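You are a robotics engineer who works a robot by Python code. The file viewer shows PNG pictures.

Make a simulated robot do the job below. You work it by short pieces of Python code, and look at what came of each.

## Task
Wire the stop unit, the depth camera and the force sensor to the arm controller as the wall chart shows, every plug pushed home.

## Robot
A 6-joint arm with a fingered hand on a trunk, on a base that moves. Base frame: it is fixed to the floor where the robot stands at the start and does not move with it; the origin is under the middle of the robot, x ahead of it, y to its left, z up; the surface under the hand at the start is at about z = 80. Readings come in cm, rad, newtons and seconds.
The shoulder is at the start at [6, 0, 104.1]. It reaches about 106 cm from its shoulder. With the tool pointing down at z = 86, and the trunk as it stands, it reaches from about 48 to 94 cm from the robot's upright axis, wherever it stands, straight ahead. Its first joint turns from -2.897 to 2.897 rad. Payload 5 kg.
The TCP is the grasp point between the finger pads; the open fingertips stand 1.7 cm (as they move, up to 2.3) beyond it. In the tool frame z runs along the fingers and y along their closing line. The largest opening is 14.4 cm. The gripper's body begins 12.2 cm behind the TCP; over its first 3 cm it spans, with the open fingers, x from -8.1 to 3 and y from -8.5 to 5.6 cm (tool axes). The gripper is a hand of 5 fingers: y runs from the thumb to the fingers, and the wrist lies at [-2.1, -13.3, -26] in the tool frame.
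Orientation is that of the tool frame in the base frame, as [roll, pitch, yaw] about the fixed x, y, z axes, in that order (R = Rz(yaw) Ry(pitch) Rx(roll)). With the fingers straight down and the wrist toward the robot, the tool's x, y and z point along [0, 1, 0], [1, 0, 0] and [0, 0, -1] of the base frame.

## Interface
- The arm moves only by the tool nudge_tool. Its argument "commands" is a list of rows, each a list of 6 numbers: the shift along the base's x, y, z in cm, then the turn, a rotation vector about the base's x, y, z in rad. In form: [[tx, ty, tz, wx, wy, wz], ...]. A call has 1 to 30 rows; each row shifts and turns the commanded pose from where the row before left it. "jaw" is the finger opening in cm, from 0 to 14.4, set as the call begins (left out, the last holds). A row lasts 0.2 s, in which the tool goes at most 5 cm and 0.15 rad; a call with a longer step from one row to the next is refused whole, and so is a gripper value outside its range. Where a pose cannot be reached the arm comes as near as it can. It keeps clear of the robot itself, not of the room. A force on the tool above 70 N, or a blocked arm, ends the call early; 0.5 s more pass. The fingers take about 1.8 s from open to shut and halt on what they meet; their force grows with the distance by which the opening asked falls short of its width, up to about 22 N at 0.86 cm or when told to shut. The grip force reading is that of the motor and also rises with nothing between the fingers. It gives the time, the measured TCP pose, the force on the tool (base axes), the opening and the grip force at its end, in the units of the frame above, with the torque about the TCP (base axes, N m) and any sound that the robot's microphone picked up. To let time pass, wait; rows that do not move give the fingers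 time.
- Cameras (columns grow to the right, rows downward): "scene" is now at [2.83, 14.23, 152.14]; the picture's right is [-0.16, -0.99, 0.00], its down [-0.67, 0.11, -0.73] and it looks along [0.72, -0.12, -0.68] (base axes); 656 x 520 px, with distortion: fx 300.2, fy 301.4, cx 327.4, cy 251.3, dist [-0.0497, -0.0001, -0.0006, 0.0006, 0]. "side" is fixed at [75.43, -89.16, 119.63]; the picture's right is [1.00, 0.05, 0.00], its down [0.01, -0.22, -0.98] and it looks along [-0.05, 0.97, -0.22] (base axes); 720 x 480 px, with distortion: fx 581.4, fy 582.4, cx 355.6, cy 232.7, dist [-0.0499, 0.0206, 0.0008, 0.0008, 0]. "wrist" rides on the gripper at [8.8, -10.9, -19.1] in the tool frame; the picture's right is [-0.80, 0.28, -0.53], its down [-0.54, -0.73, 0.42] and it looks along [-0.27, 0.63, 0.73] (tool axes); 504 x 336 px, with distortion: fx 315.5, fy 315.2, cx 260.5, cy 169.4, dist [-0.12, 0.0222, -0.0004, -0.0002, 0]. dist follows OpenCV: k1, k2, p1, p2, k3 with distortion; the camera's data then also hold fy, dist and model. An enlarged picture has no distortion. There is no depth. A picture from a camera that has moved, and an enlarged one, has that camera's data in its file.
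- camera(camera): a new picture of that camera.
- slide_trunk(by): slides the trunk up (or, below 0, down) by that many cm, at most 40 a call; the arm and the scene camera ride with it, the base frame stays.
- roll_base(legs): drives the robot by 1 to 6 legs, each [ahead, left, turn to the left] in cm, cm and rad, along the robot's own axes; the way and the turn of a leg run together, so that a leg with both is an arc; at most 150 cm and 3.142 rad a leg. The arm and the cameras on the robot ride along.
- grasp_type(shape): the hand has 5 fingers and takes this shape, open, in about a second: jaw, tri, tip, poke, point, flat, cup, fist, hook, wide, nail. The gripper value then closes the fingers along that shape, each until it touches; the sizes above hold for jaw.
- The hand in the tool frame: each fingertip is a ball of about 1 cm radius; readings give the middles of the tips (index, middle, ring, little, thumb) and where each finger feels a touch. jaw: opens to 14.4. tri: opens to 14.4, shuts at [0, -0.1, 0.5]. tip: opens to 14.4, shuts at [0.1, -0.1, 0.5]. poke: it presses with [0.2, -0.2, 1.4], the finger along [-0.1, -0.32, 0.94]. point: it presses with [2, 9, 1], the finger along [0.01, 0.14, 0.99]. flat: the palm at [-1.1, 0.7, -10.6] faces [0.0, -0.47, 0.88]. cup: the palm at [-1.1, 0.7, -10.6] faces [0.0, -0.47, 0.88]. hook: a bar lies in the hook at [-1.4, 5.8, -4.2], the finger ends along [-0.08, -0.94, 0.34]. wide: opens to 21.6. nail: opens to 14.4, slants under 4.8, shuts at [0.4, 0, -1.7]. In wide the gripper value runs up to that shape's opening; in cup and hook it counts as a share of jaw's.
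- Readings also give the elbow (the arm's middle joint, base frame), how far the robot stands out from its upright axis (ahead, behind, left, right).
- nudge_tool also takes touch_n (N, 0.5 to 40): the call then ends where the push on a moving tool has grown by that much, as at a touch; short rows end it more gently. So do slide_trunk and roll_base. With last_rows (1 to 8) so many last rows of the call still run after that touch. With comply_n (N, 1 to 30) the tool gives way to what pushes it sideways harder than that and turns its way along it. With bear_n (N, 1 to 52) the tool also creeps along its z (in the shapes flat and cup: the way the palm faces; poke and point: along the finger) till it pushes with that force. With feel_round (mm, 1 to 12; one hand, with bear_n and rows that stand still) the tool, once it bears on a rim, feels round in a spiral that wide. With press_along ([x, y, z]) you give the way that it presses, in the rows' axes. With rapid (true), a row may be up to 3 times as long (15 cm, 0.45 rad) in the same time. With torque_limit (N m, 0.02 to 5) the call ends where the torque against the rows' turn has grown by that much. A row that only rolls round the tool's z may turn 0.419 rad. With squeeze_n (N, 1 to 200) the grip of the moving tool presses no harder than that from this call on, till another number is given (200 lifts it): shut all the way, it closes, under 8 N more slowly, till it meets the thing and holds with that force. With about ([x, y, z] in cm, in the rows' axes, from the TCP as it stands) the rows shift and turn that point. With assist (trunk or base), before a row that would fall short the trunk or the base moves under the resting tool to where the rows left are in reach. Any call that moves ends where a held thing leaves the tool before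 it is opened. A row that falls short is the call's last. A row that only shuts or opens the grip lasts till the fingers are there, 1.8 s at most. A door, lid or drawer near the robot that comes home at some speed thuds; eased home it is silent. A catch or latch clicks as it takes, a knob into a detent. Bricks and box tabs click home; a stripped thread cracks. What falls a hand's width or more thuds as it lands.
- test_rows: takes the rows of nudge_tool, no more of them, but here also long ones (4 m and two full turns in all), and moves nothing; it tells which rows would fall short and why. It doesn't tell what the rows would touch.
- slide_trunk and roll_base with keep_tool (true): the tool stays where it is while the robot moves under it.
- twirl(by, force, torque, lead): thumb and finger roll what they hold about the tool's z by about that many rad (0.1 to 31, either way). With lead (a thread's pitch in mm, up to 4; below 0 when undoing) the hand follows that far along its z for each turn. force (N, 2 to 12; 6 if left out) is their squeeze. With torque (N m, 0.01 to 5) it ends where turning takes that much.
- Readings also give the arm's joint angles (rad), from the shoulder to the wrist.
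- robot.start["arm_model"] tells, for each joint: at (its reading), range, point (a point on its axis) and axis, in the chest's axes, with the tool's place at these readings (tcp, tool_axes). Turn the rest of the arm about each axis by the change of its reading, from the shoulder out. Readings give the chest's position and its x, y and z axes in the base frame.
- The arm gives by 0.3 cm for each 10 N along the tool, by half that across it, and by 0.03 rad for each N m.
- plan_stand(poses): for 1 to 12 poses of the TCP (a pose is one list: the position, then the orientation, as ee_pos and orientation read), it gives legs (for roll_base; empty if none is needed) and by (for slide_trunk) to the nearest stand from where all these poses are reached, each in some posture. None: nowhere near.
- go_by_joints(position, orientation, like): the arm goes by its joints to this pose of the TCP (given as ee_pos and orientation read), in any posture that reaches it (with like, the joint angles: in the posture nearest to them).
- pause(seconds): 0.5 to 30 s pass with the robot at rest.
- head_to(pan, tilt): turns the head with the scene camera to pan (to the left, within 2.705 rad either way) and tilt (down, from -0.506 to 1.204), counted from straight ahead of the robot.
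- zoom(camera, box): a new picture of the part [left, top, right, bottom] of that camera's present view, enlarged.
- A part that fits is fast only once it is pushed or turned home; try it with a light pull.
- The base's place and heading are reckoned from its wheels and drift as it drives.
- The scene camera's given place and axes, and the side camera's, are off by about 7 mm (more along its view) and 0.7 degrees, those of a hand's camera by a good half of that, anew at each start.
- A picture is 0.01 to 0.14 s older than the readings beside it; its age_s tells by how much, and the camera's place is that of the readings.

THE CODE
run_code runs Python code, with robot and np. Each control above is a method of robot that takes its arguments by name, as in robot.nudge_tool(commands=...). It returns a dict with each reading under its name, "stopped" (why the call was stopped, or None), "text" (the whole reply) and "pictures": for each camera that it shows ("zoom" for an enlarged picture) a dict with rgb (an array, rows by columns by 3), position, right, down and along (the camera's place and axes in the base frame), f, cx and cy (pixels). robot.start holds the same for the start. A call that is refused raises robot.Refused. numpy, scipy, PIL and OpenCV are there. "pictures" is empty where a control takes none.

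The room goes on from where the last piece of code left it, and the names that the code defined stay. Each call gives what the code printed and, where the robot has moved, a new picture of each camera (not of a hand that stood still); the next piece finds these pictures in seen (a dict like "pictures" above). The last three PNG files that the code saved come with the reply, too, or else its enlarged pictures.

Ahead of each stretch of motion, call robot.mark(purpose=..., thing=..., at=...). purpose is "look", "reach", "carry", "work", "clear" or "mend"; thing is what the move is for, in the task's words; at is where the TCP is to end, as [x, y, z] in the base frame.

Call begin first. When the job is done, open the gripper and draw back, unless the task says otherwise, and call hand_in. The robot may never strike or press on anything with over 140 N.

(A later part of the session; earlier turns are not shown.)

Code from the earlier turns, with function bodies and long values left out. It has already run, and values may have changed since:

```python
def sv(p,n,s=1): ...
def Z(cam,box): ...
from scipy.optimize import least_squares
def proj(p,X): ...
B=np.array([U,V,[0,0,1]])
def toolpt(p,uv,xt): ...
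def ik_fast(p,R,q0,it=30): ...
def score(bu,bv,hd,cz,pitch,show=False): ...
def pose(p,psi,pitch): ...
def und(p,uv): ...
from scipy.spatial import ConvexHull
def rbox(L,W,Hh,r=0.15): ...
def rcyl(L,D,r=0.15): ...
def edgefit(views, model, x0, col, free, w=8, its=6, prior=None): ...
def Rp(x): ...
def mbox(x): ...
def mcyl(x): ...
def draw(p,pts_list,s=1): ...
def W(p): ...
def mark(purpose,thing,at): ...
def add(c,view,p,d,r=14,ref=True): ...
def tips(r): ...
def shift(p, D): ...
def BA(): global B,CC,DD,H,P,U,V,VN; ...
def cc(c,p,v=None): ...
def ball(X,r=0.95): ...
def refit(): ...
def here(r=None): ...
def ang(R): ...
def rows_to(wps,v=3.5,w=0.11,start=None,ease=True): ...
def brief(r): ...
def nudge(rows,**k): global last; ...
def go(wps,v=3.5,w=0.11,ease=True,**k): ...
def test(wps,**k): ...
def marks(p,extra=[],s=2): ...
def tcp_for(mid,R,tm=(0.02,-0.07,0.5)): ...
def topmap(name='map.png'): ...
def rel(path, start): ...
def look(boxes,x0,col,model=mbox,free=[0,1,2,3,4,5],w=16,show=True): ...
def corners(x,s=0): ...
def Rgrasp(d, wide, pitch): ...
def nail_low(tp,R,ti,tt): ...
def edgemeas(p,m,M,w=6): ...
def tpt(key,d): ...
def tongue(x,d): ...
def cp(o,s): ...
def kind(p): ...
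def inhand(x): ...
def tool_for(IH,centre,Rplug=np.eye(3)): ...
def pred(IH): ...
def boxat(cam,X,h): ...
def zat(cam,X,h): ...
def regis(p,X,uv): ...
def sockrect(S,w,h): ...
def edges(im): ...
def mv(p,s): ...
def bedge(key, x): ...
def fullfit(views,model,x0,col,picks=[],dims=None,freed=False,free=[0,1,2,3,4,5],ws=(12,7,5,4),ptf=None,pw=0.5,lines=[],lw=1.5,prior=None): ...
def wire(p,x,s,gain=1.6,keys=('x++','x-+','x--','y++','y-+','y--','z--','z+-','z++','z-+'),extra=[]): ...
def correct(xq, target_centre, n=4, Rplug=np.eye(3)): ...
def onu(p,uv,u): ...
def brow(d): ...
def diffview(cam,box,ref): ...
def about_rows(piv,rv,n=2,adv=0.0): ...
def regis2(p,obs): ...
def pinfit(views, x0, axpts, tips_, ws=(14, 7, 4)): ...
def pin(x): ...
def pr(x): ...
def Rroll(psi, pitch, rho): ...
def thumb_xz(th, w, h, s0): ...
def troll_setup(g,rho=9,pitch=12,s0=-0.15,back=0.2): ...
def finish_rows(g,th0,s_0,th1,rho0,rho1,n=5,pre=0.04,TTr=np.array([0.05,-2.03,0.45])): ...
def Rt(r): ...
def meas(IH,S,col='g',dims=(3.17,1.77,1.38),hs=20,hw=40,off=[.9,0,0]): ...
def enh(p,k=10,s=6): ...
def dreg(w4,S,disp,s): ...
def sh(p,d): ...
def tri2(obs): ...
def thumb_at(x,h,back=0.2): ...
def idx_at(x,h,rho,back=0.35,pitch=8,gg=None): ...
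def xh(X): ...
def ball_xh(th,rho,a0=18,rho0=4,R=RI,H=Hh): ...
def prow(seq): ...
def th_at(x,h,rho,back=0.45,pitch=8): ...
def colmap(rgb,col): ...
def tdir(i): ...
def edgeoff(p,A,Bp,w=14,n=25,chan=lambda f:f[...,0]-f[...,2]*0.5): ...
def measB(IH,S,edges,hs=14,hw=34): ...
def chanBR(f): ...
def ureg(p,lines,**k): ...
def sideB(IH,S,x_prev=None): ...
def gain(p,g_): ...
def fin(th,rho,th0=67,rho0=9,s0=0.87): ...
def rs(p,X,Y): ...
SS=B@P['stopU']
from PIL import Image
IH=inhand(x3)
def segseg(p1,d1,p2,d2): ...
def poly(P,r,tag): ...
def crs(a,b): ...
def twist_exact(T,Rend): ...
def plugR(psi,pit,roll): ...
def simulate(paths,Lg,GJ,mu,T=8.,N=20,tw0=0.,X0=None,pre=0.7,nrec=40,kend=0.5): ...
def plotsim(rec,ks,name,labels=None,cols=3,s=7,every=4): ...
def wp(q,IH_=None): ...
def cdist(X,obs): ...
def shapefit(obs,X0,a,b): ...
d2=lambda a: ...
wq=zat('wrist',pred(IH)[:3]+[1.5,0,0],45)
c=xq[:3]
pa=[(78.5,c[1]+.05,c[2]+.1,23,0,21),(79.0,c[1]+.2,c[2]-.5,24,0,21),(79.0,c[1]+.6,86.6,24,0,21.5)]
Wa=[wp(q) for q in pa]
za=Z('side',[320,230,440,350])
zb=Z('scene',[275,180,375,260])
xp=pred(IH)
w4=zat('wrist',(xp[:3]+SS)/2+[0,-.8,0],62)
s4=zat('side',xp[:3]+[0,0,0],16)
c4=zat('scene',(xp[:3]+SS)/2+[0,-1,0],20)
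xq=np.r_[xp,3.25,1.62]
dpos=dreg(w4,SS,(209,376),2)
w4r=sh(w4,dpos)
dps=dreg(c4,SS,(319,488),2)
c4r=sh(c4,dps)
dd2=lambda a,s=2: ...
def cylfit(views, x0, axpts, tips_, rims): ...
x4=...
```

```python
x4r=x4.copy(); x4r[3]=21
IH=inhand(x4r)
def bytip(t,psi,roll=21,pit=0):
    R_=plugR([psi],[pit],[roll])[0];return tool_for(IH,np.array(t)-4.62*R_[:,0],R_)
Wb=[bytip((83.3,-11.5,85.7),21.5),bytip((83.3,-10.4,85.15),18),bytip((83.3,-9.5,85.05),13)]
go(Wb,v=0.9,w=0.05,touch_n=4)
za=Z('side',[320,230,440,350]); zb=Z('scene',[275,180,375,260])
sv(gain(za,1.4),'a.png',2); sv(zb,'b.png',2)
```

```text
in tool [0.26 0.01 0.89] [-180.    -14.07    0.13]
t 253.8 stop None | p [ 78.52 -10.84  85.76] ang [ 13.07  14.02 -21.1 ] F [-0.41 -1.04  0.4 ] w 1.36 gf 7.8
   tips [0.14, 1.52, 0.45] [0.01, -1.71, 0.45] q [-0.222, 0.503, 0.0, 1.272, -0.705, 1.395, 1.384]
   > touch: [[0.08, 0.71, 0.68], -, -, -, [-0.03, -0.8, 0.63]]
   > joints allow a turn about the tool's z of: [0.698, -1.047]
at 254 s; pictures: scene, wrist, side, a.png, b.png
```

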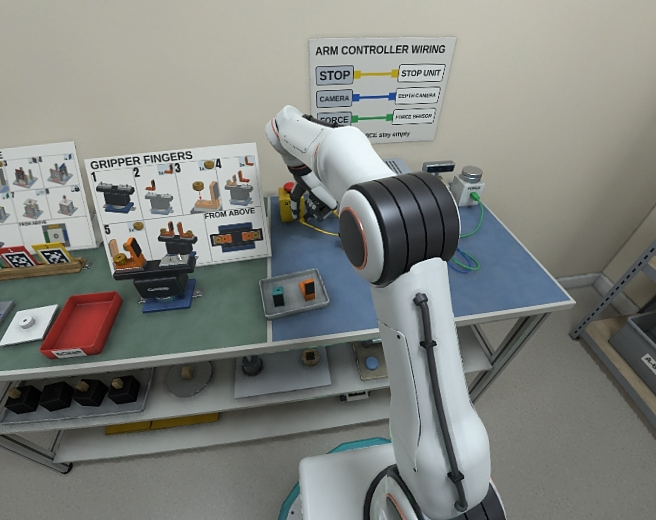

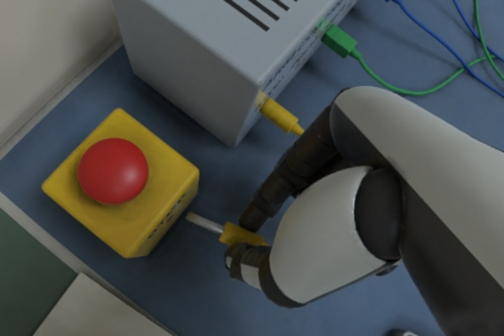

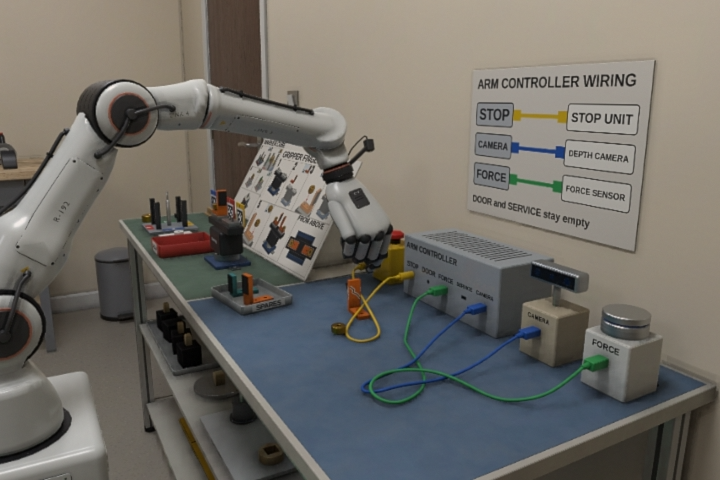

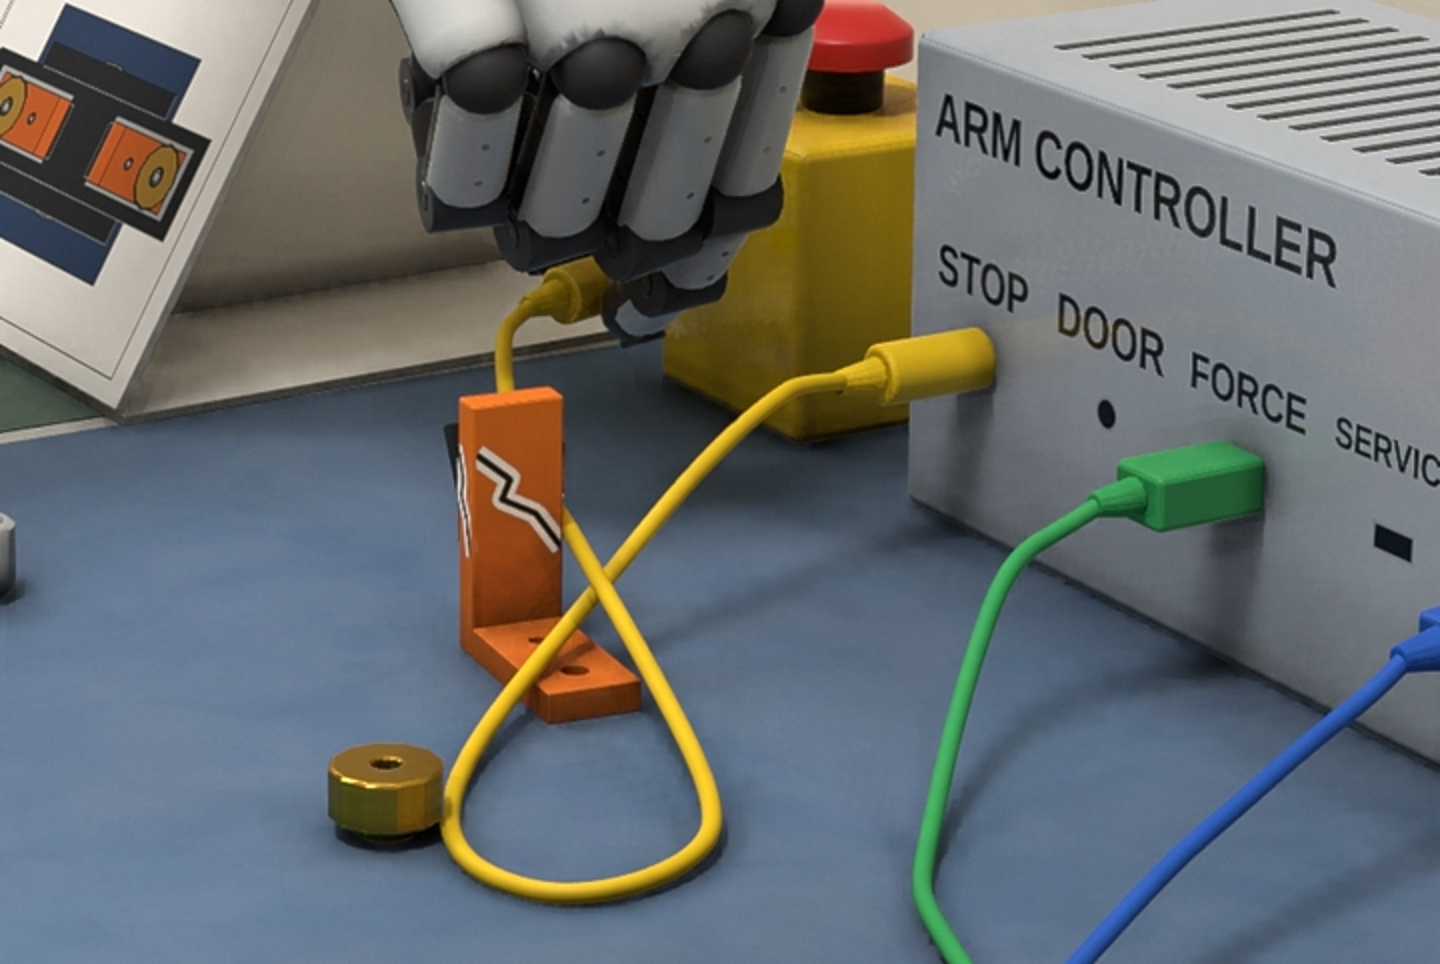

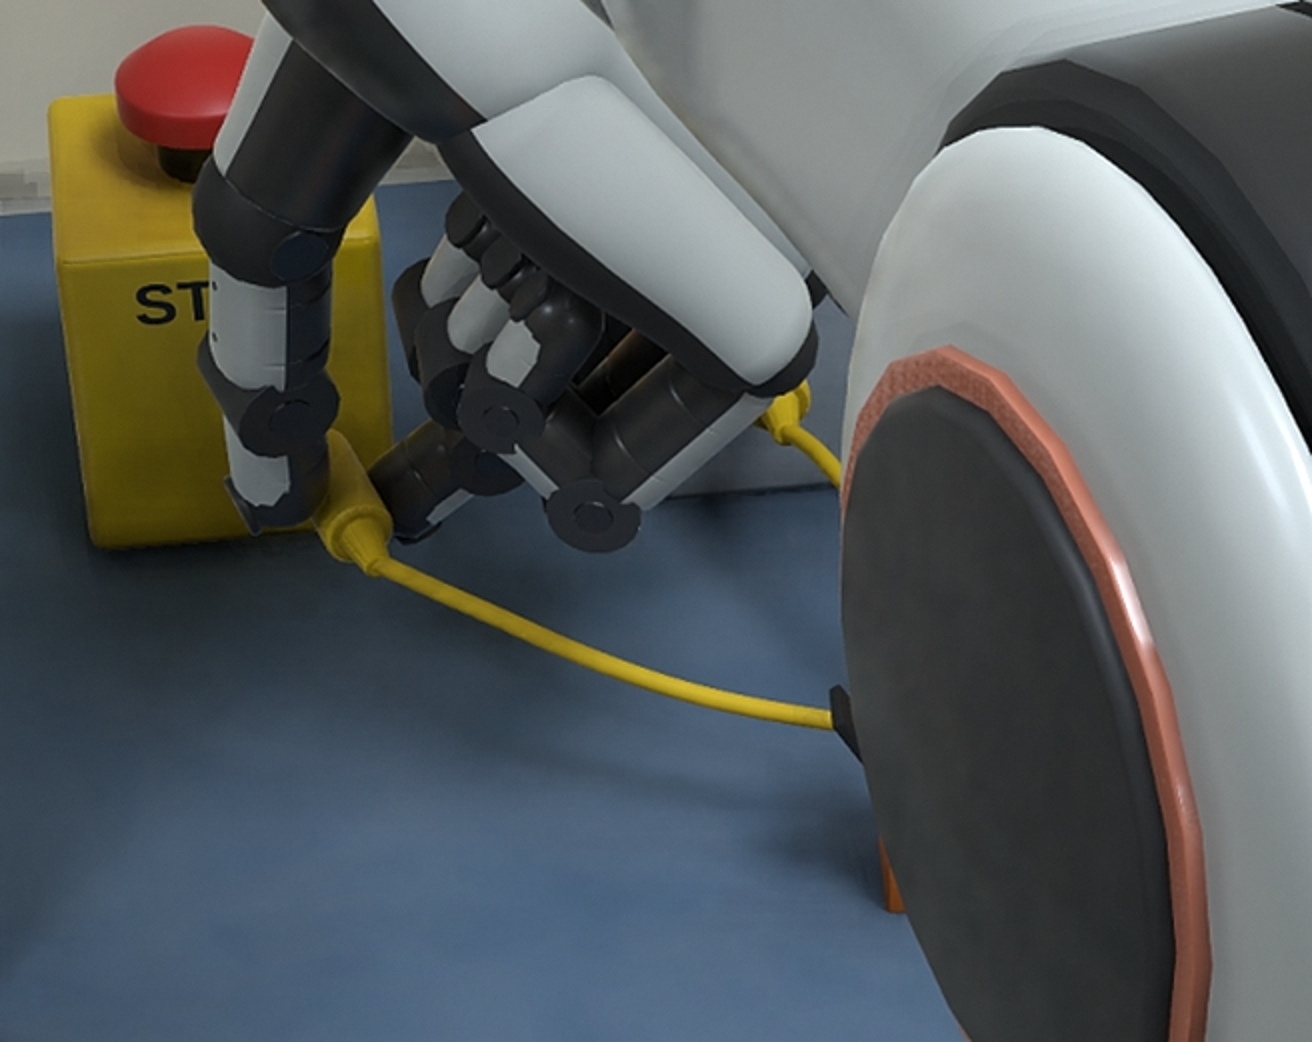

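```python
go([bytip((83.3,-8.8,85.05),6.5,20.5),bytip((83.3,-8.34,85.05),0,20)],v=0.8,w=0.05,touch_n=4)
xp=pred(IH);xq=np.r_[xp,3.25,1.62];print(xp)
w5=zat('wrist',xp[:3]+[2.6,0,0],48); s5=zat('side',xp[:3]+[2,0,0],18); c5=zat('scene',xp[:3]+[1.5,0,0],14)
Image.fromarray(draw(gain(w5,1.6),[[W(SS)]],2)).save('a.png')
Image.fromarray(draw(gain(s5,1.8),[[W(SS)]],2)).save('b.png')
Image.fromarray(draw(gain(c5,1.5),[[W(SS)]],2)).save('c.png')
```

```text
t 255.6 stop None | p [78.03 -8.75 85.82] ang [  0.5   13.97 -19.88] F [-0.17  0.11 -0.5 ] w 1.35 gf 8.2
   tips [0.14, 1.52, 0.45] [0.01, -1.71, 0.45] q [-0.295, 0.55, 0.0, 1.203, -0.822, 1.548, 1.607]
   > touch: [[0.16, 0.68, 0.7], -, -, -, [0.01, -0.75, 0.66]]
   > joints allow a turn about the tool's z of: [0.698, -1.222]
[78.49 -8.49 85.06 19.91  0.14  0.42]
at 256 s; pictures: scene, wrist, side, a.png, b.png, c.png
```

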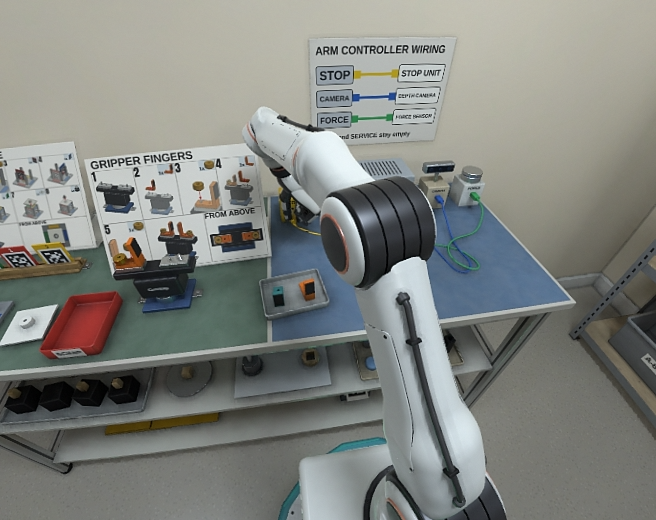

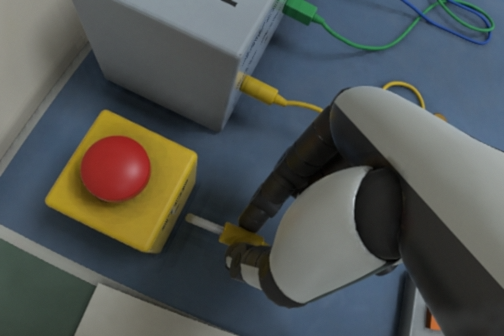

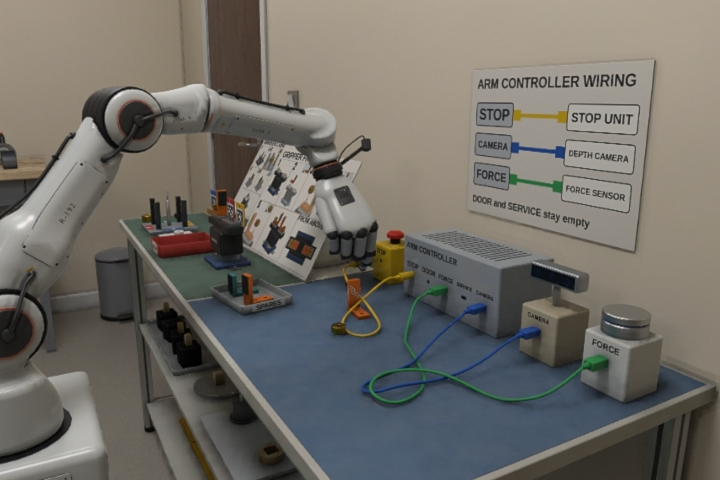

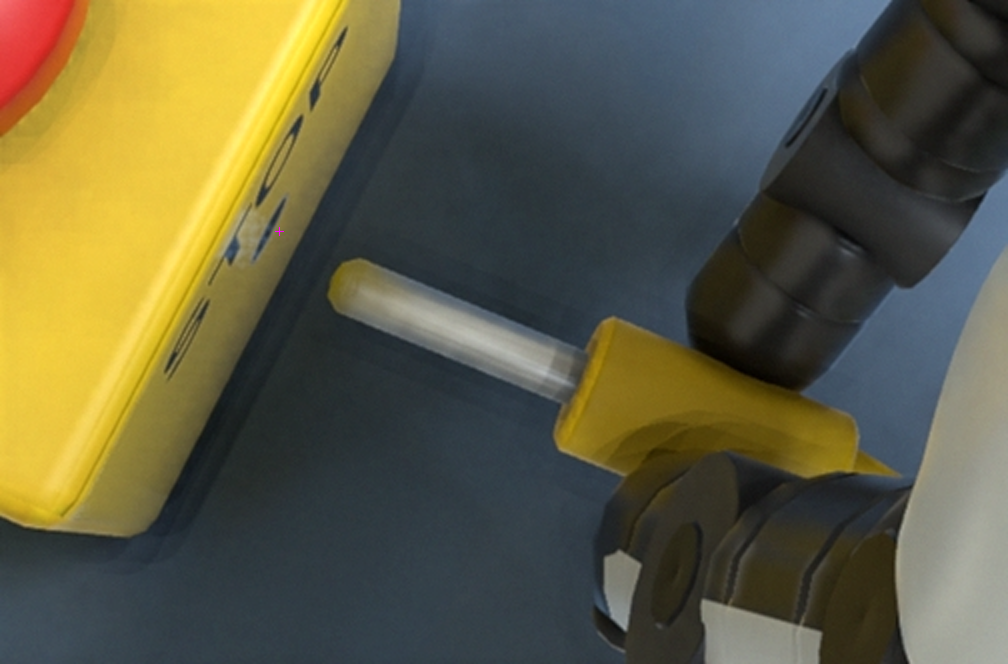

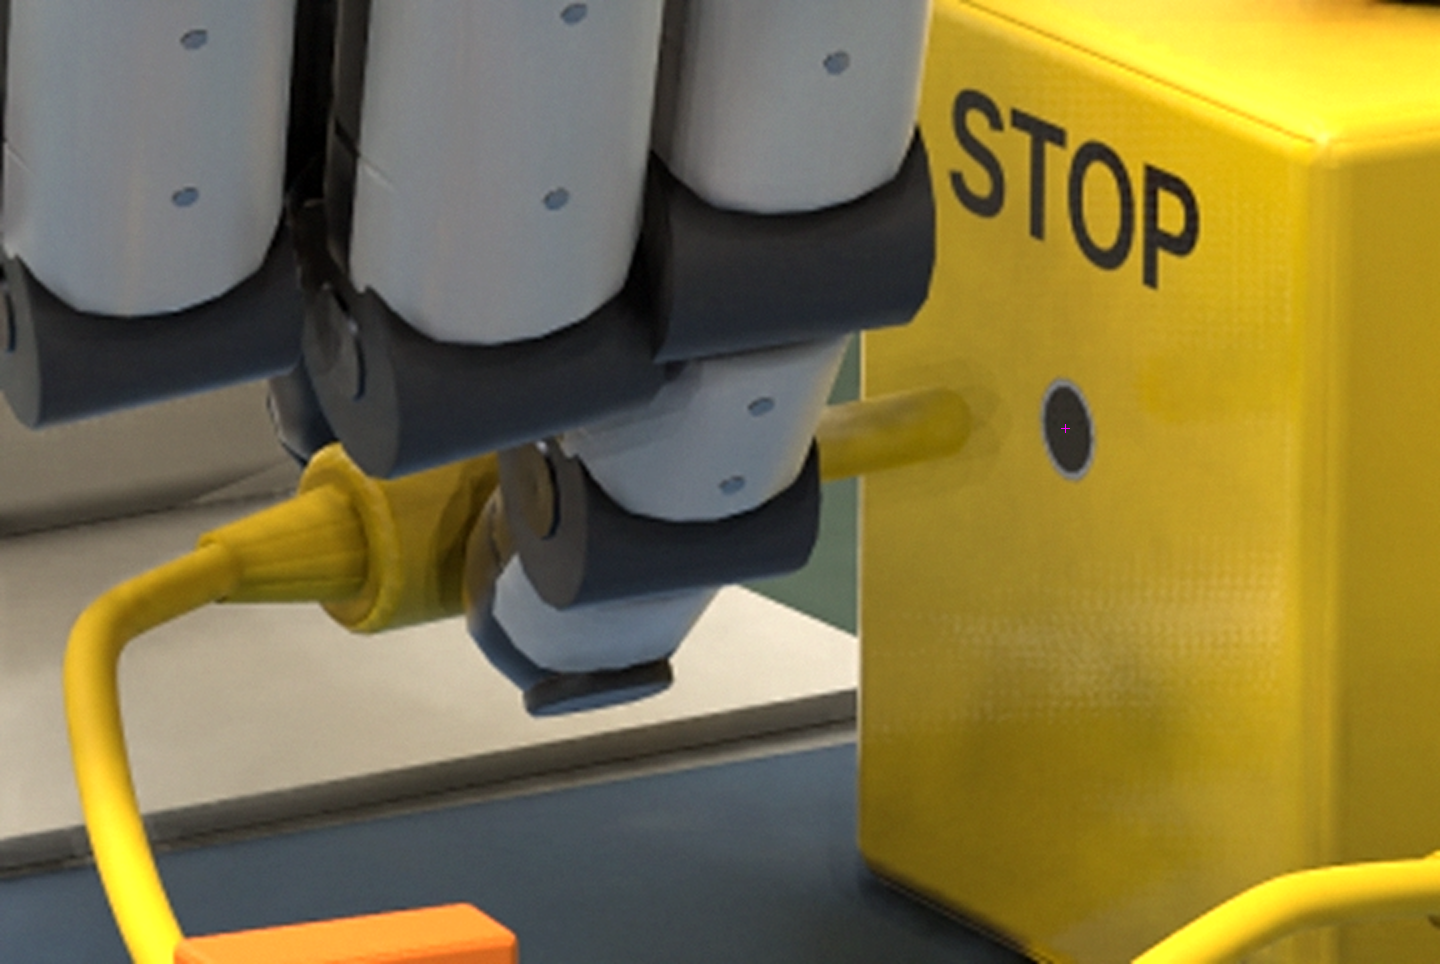

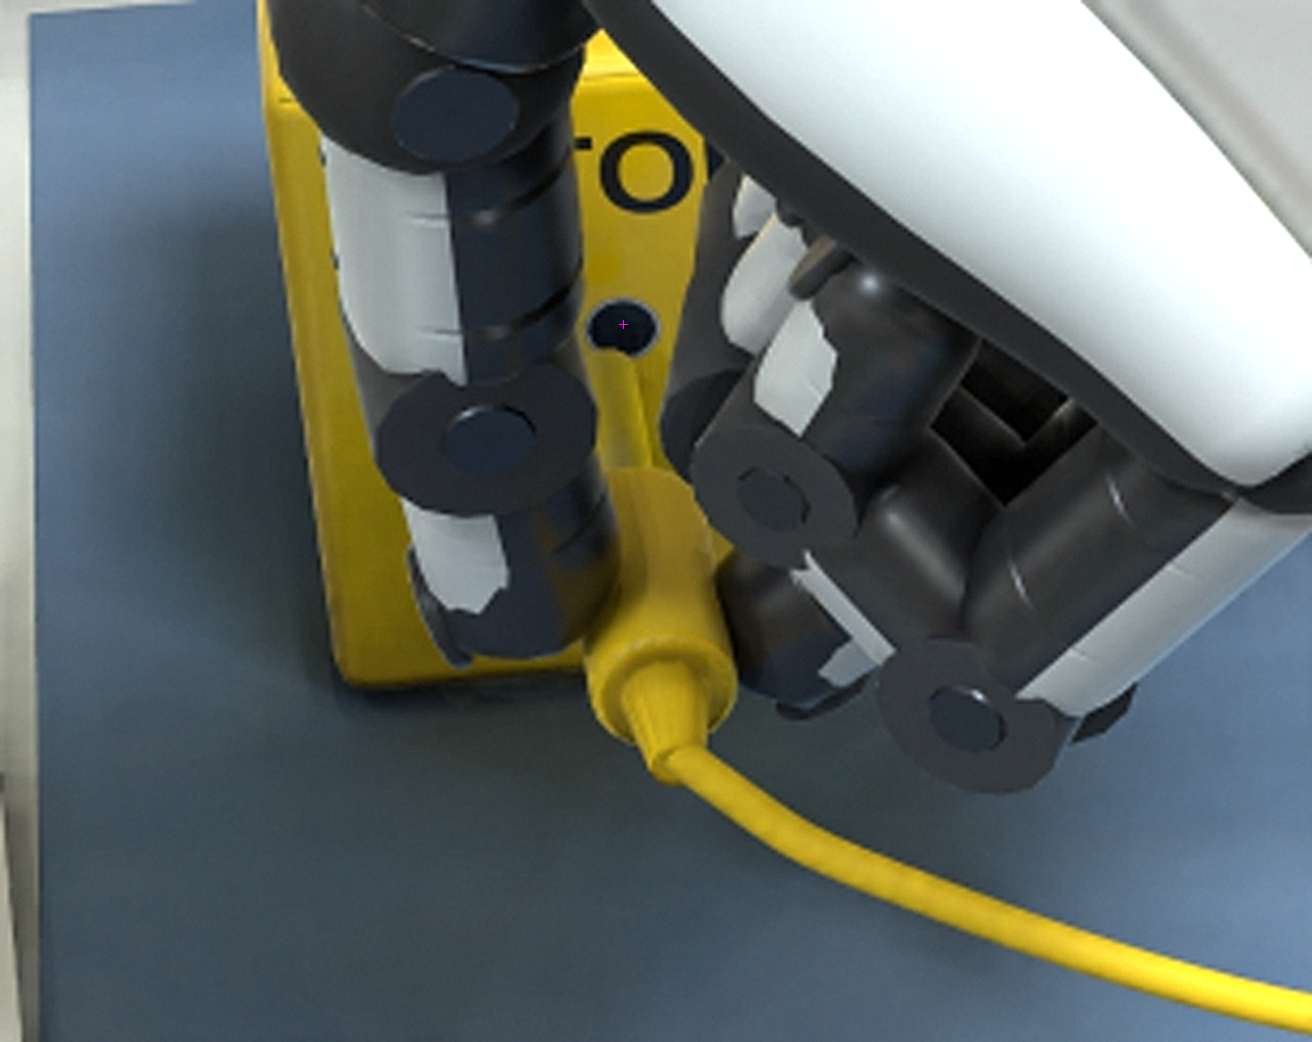

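```python
w5r=sh(w5,dreg(w5,SS,(269,229),2)); s5r=sh(s5,dreg(s5,SS,(1069,429),2)); c5r=sh(c5,dreg(c5,SS,(622,328),2))
x5=cylfit([w5r,s5r,c5r],xq,[(0,dd2((362,291))),(0,dd2((570,375))),(1,dd2((830,444))),(1,dd2((935,424))),(2,dd2((613,380))),(2,dd2((627,460)))],[(0,dd2((330,279)),4.62),(1,dd2((966,417)),4.6)],
 [(0,dd2(a)) for a in [(622,320),(840,410),(565,453),(615,473)]]+[(1,dd2(a)) for a in [(365,632),(450,615),(330,448),(301,487)]]+[(2,dd2(a)) for a in [(650,466),(700,510),(725,610),(737,685),(586,680),(610,732)]])
print('tip',x5[:3]+4.62*Rp(x5)[:,0]-SS)
Image.fromarray(draw(gain(w5r,1.6),[mcyl(x5),pin(x5),[W(SS)]],2)).save('a.png')
Image.fromarray(draw(gain(s5r,1.8),[mcyl(x5),pin(x5),[W(SS)]],2)).save('b.png')
Image.fromarray(draw(gain(c5r,1.5),[mcyl(x5),pin(x5),[W(SS)]],2)).save('c.png')
```

```text
reg [0.11 0.02]
reg [-0.03 -0.01]
reg [ 0.01 -0.04]
fit [78.48 -8.31 85.09  0.   -1.53  2.47  3.25  1.62] 
res [ 0.01 -0.01  0.   -0.   -0.04 -0.04 -0.02 -0.03  0.01  0.   -0.01 -0.01  0.01  0.   -0.02 -0.03 -0.04 -0.03 -0.02 -0.06  0.01 -0.   -0.   -0.01]
tip [-0.85  0.22  0.16]
at 256 s; pictures: a.png, b.png, c.png
```

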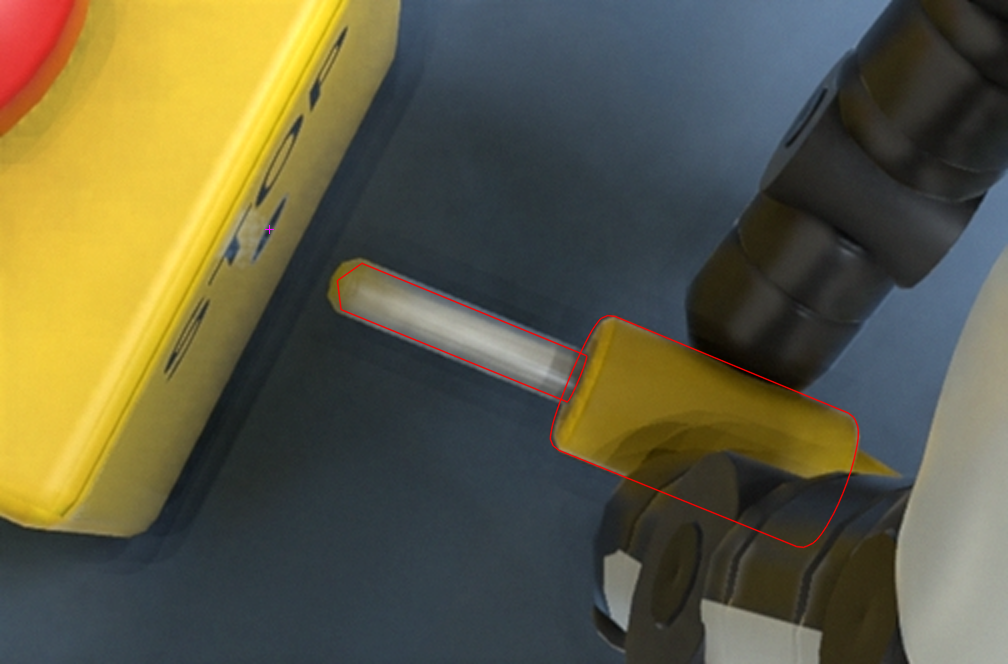

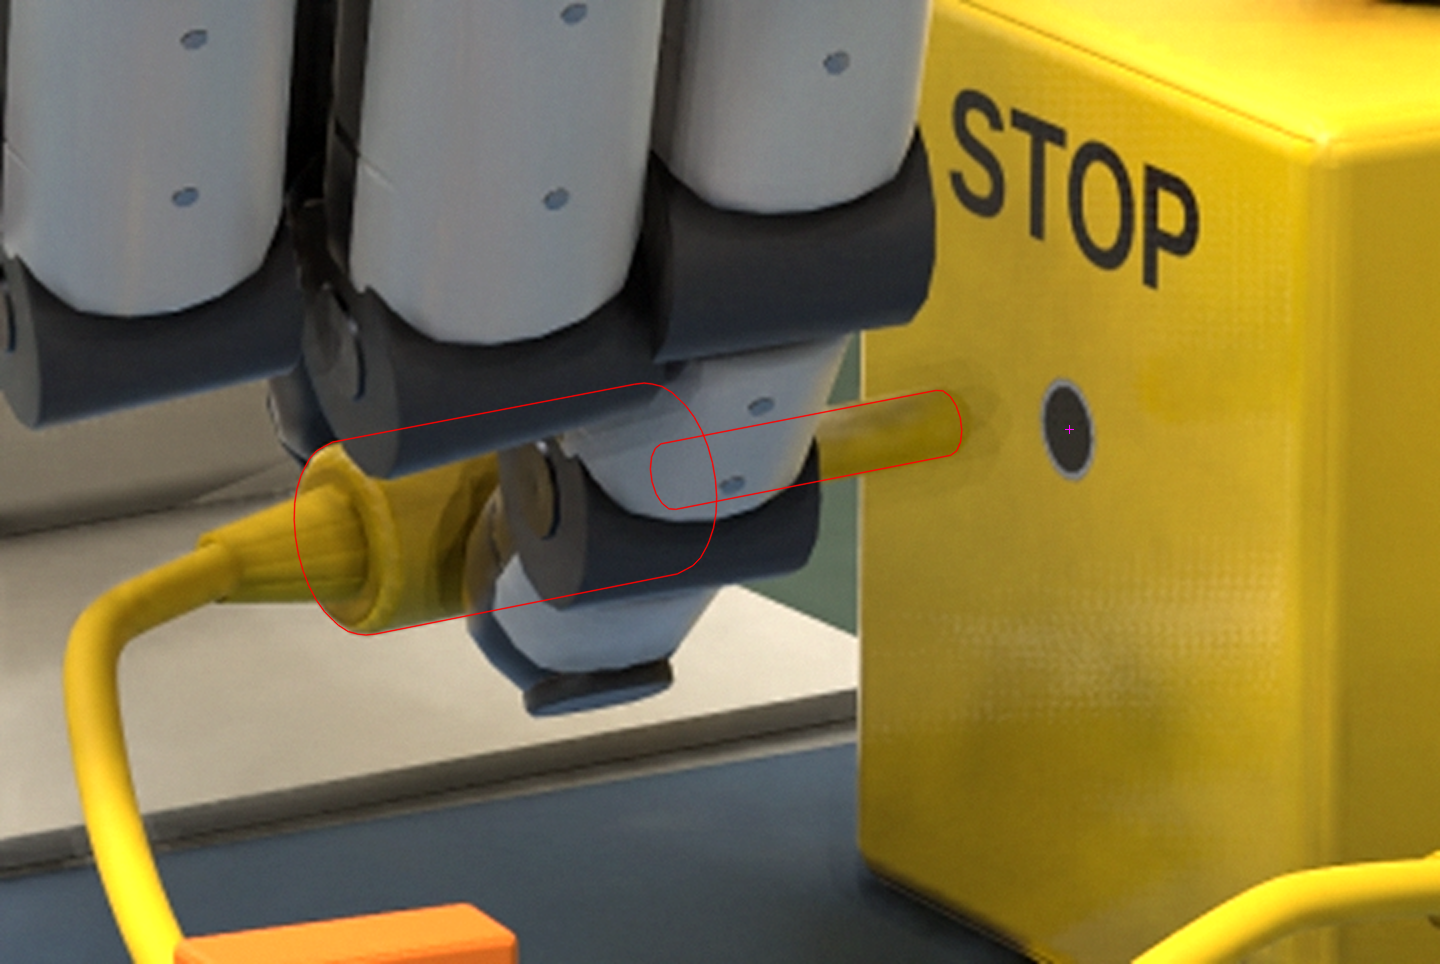

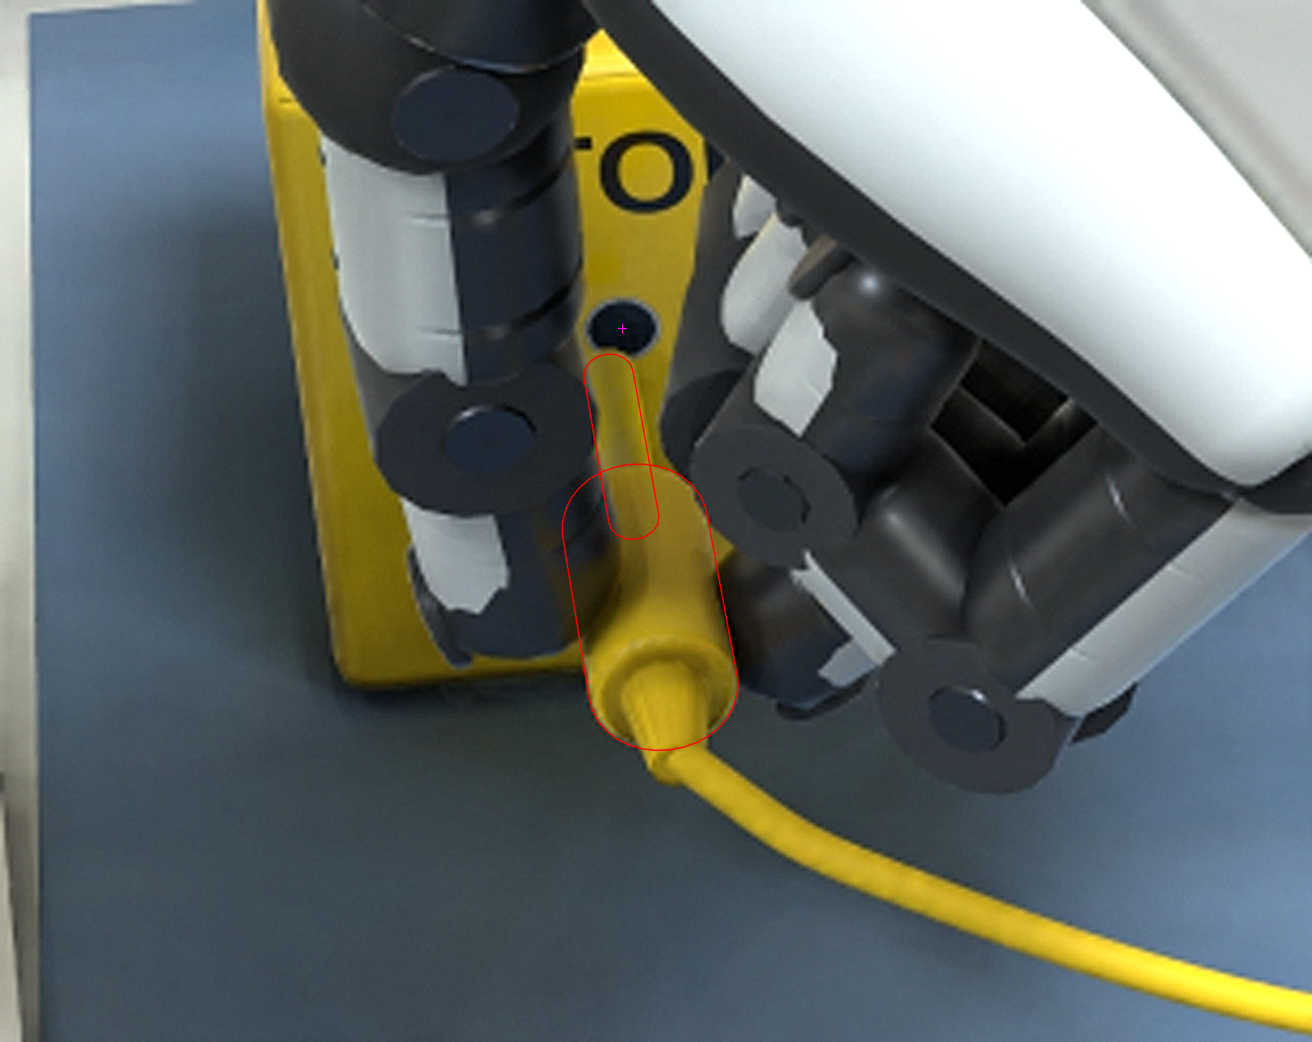

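```python
mark('work','yellow plug into the stop unit',here()[0]+np.array([3.85,0,0]))
rows=correct(x5,SS-np.array([4.62+0.33,0,0]))
print(np.round(rows,3))
nudge(rows,touch_n=4)
x5r=x5.copy()
w6=zat('wrist',SS-[1.8,0,0],48); s6=zat('side',SS-[2.4,0,0],18); c6=zat('scene',SS-[2.9,0,0],14)
xq=np.r_[SS-np.array([4.95,0,0]),0,0,0,3.25,1.62]
Image.fromarray(draw(gain(w6,1.6),[[W(SS)]],2)).save('a.png')
Image.fromarray(draw(gain(s6,1.8),[[W(SS)]],2)).save('b.png')
Image.fromarray(draw(gain(c6,1.5),[[W(SS)]],2)).save('c.png')
```

```text
[[ 0.13  0.08 -0.01 -0.01  0.01 -0.02]
 [ 0.15  0.09 -0.01 -0.01  0.01 -0.02]
 [ 0.11  0.07 -0.   -0.    0.   -0.01]
 [ 0.04  0.03  0.    0.    0.    0.  ]]
t 256.9 stop None | p [78.66 -8.7  85.63] ang [ -2.62  12.44 -19.88] F [ 0.77  0.11 -0.3 ] w 1.35 gf 8.4
   tips [0.14, 1.52, 0.45] [0.01, -1.71, 0.45] q [-0.293, 0.6, 0.0, 1.122, -0.845, 1.632, 1.593]
   > touch: [[-0.03, 0.74, 0.7], -, -, -, [-0.07, -0.75, 0.65]]
   > joints allow a turn about the tool's z of: [0.524, -1.222]
at 257 s; pictures: scene, wrist, side, a.png, b.png, c.png
```

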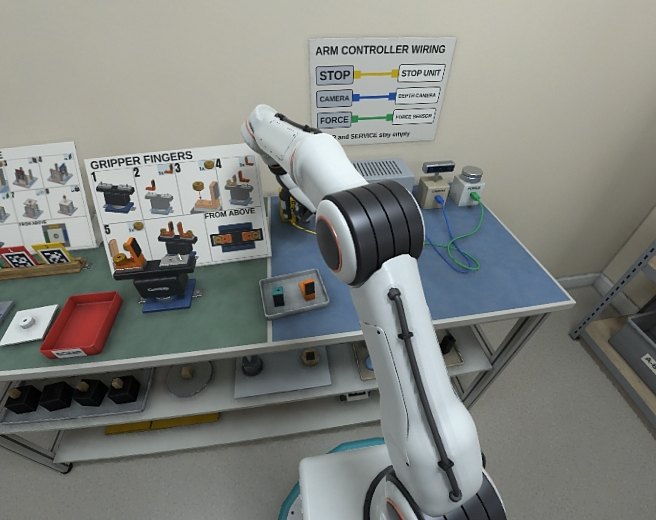

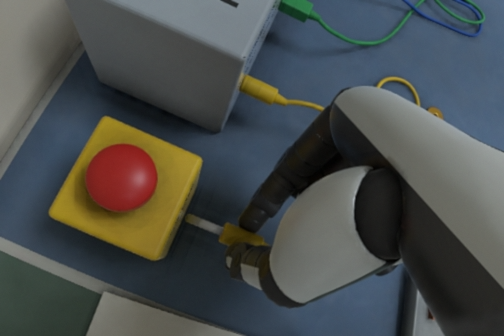

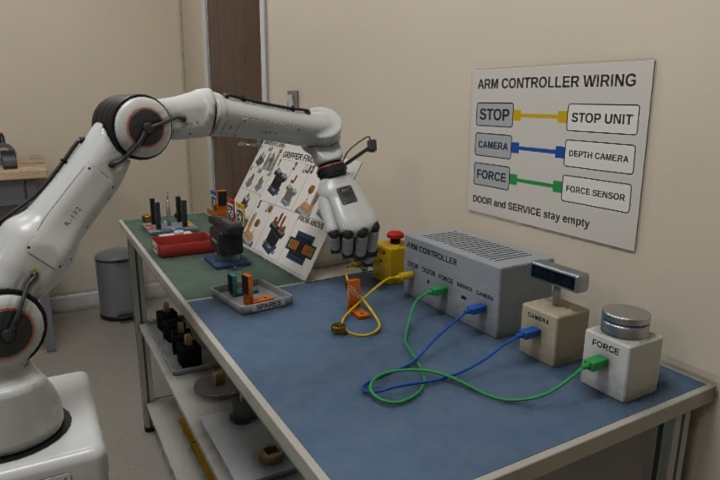

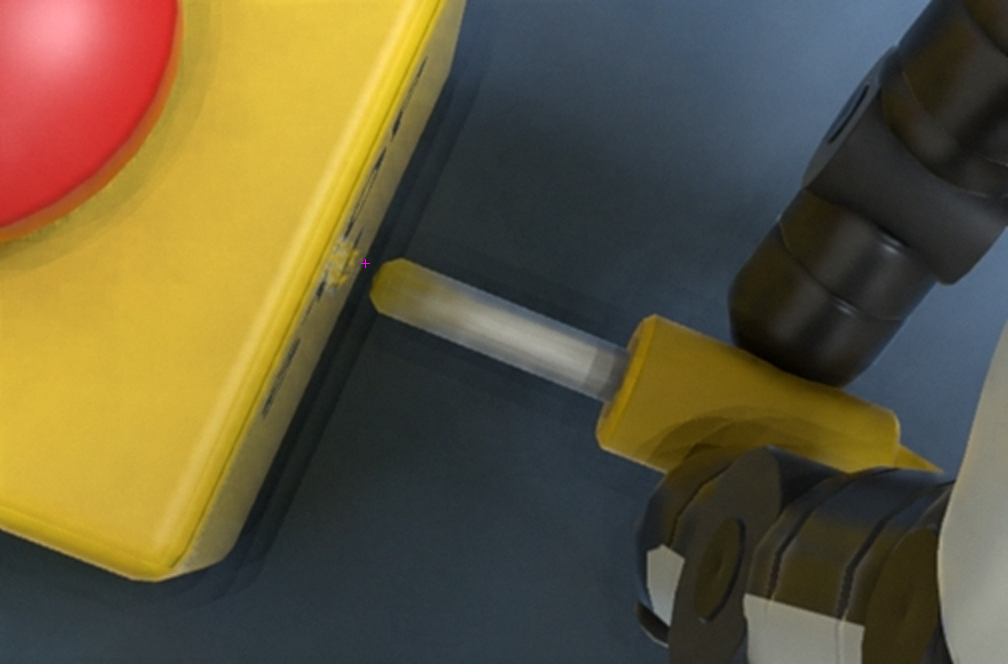

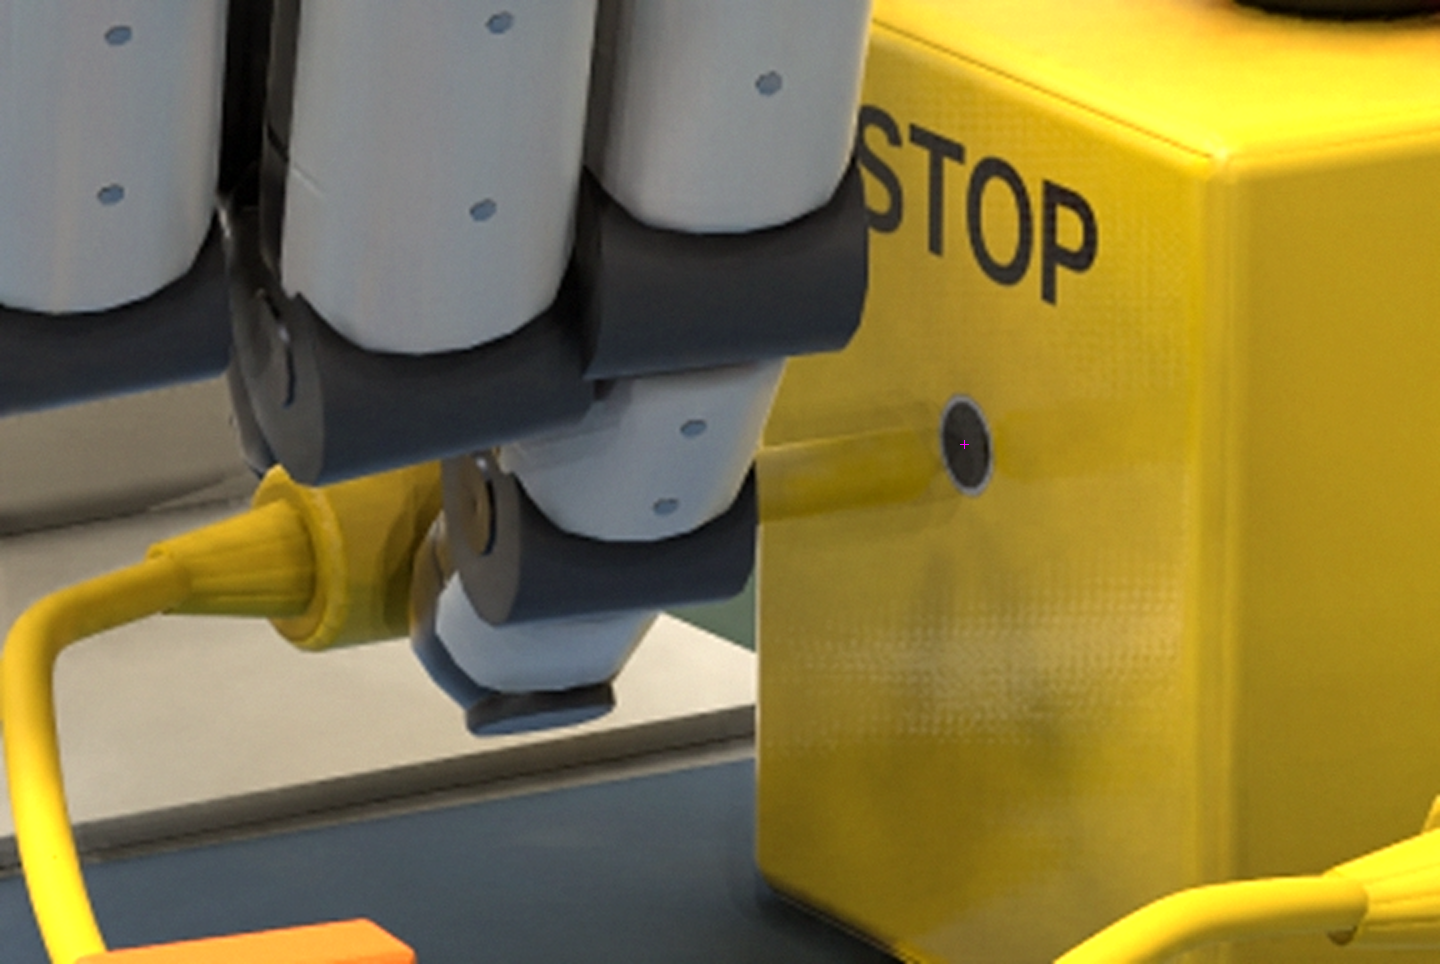

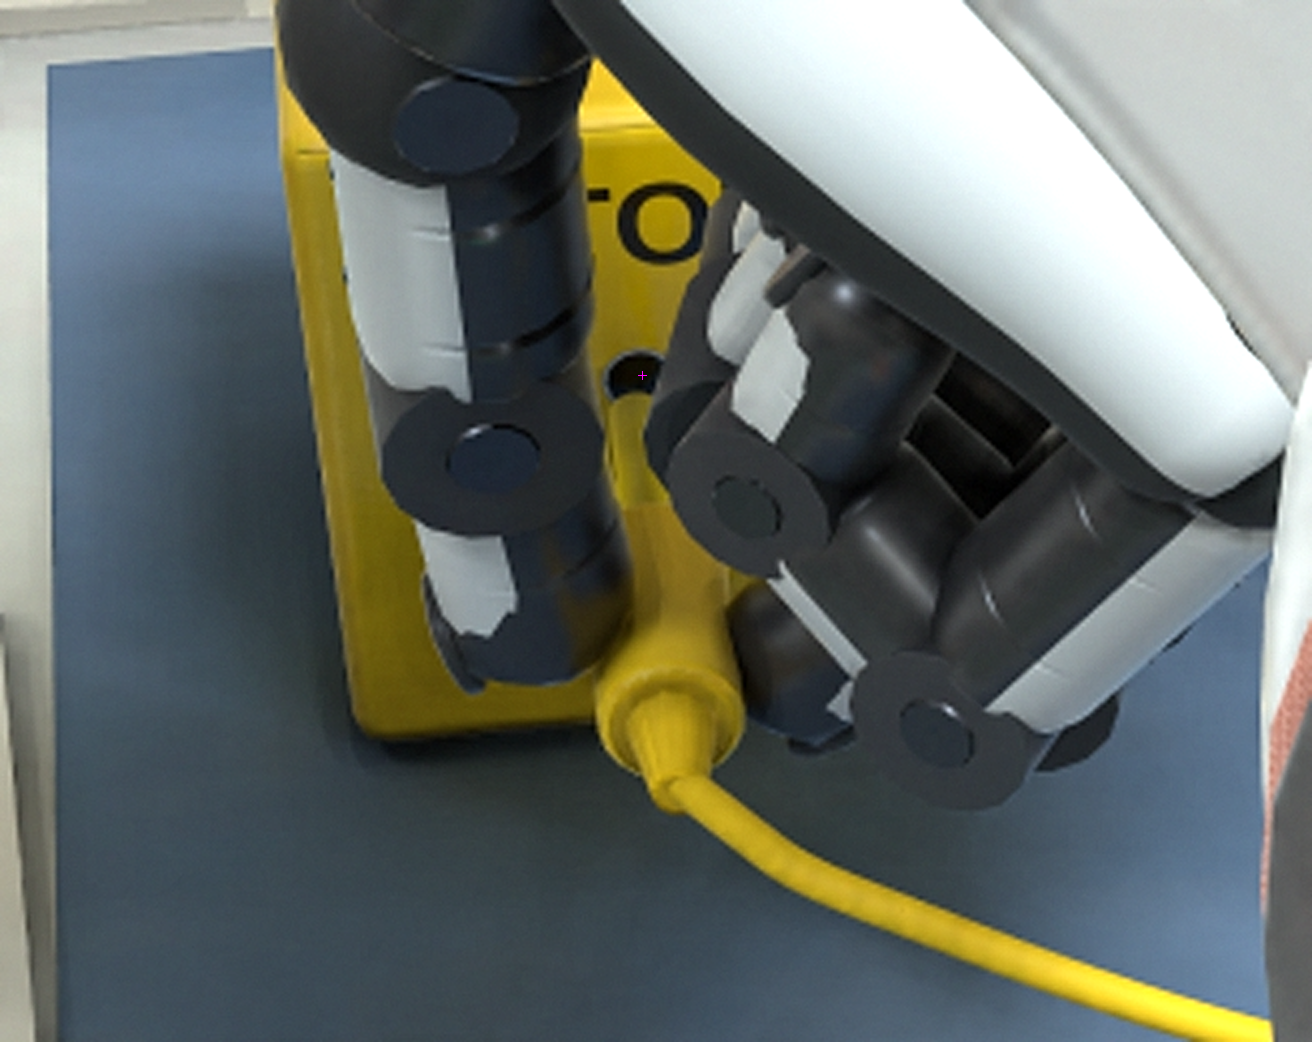

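```python
w6r=sh(w6,dreg(w6,SS,(346,262),2)); s6r=sh(s6,dreg(s6,SS,(967,445),2)); c6r=sh(c6,dreg(c6,SS,(640,380),2))
x6=cylfit([w6r,s6r,c6r],xq,[(0,dd2((405,291))),(0,dd2((610,372))),(1,dd2((770,486))),(1,dd2((905,463))),(2,dd2((634,415)))],[(0,dd2((371,279)),4.62)],
 [(0,dd2(a)) for a in [(665,318),(885,409),(608,452),(660,471)]]+[(1,dd2(a)) for a in [(315,650),(400,637),(277,466),(252,500)]]+[(2,dd2(a)) for a in [(655,503),(727,580),(745,705),(596,705),(620,762)]])
print('tip',x6[:3]+4.62*Rp(x6)[:,0]-SS)
Image.fromarray(draw(gain(s6r,1.8),[mcyl(x6),pin(x6),[W(SS)]],2)).save('b.png')
Image.fromarray(draw(gain(c6r,1.5),[mcyl(x6),pin(x6),[W(SS)]],2)).save('c.png')
```

```text
reg [0.21 0.01]
reg [-0.03 -0.01]
reg [ 0.02 -0.05]
fit [79.01 -8.3  84.95  0.    0.1   0.37  3.25  1.62] 
res [-0.02 -0.03 -0.01  0.01  0.05 -0.01  0.    0.01 -0.02 -0.01 -0.02 -0.01 -0.02 -0.03 -0.01 -0.03 -0.04 -0.01  0.   -0.02]
tip [-0.32  0.06 -0.11]
at 257 s; pictures: b.png, c.png
```

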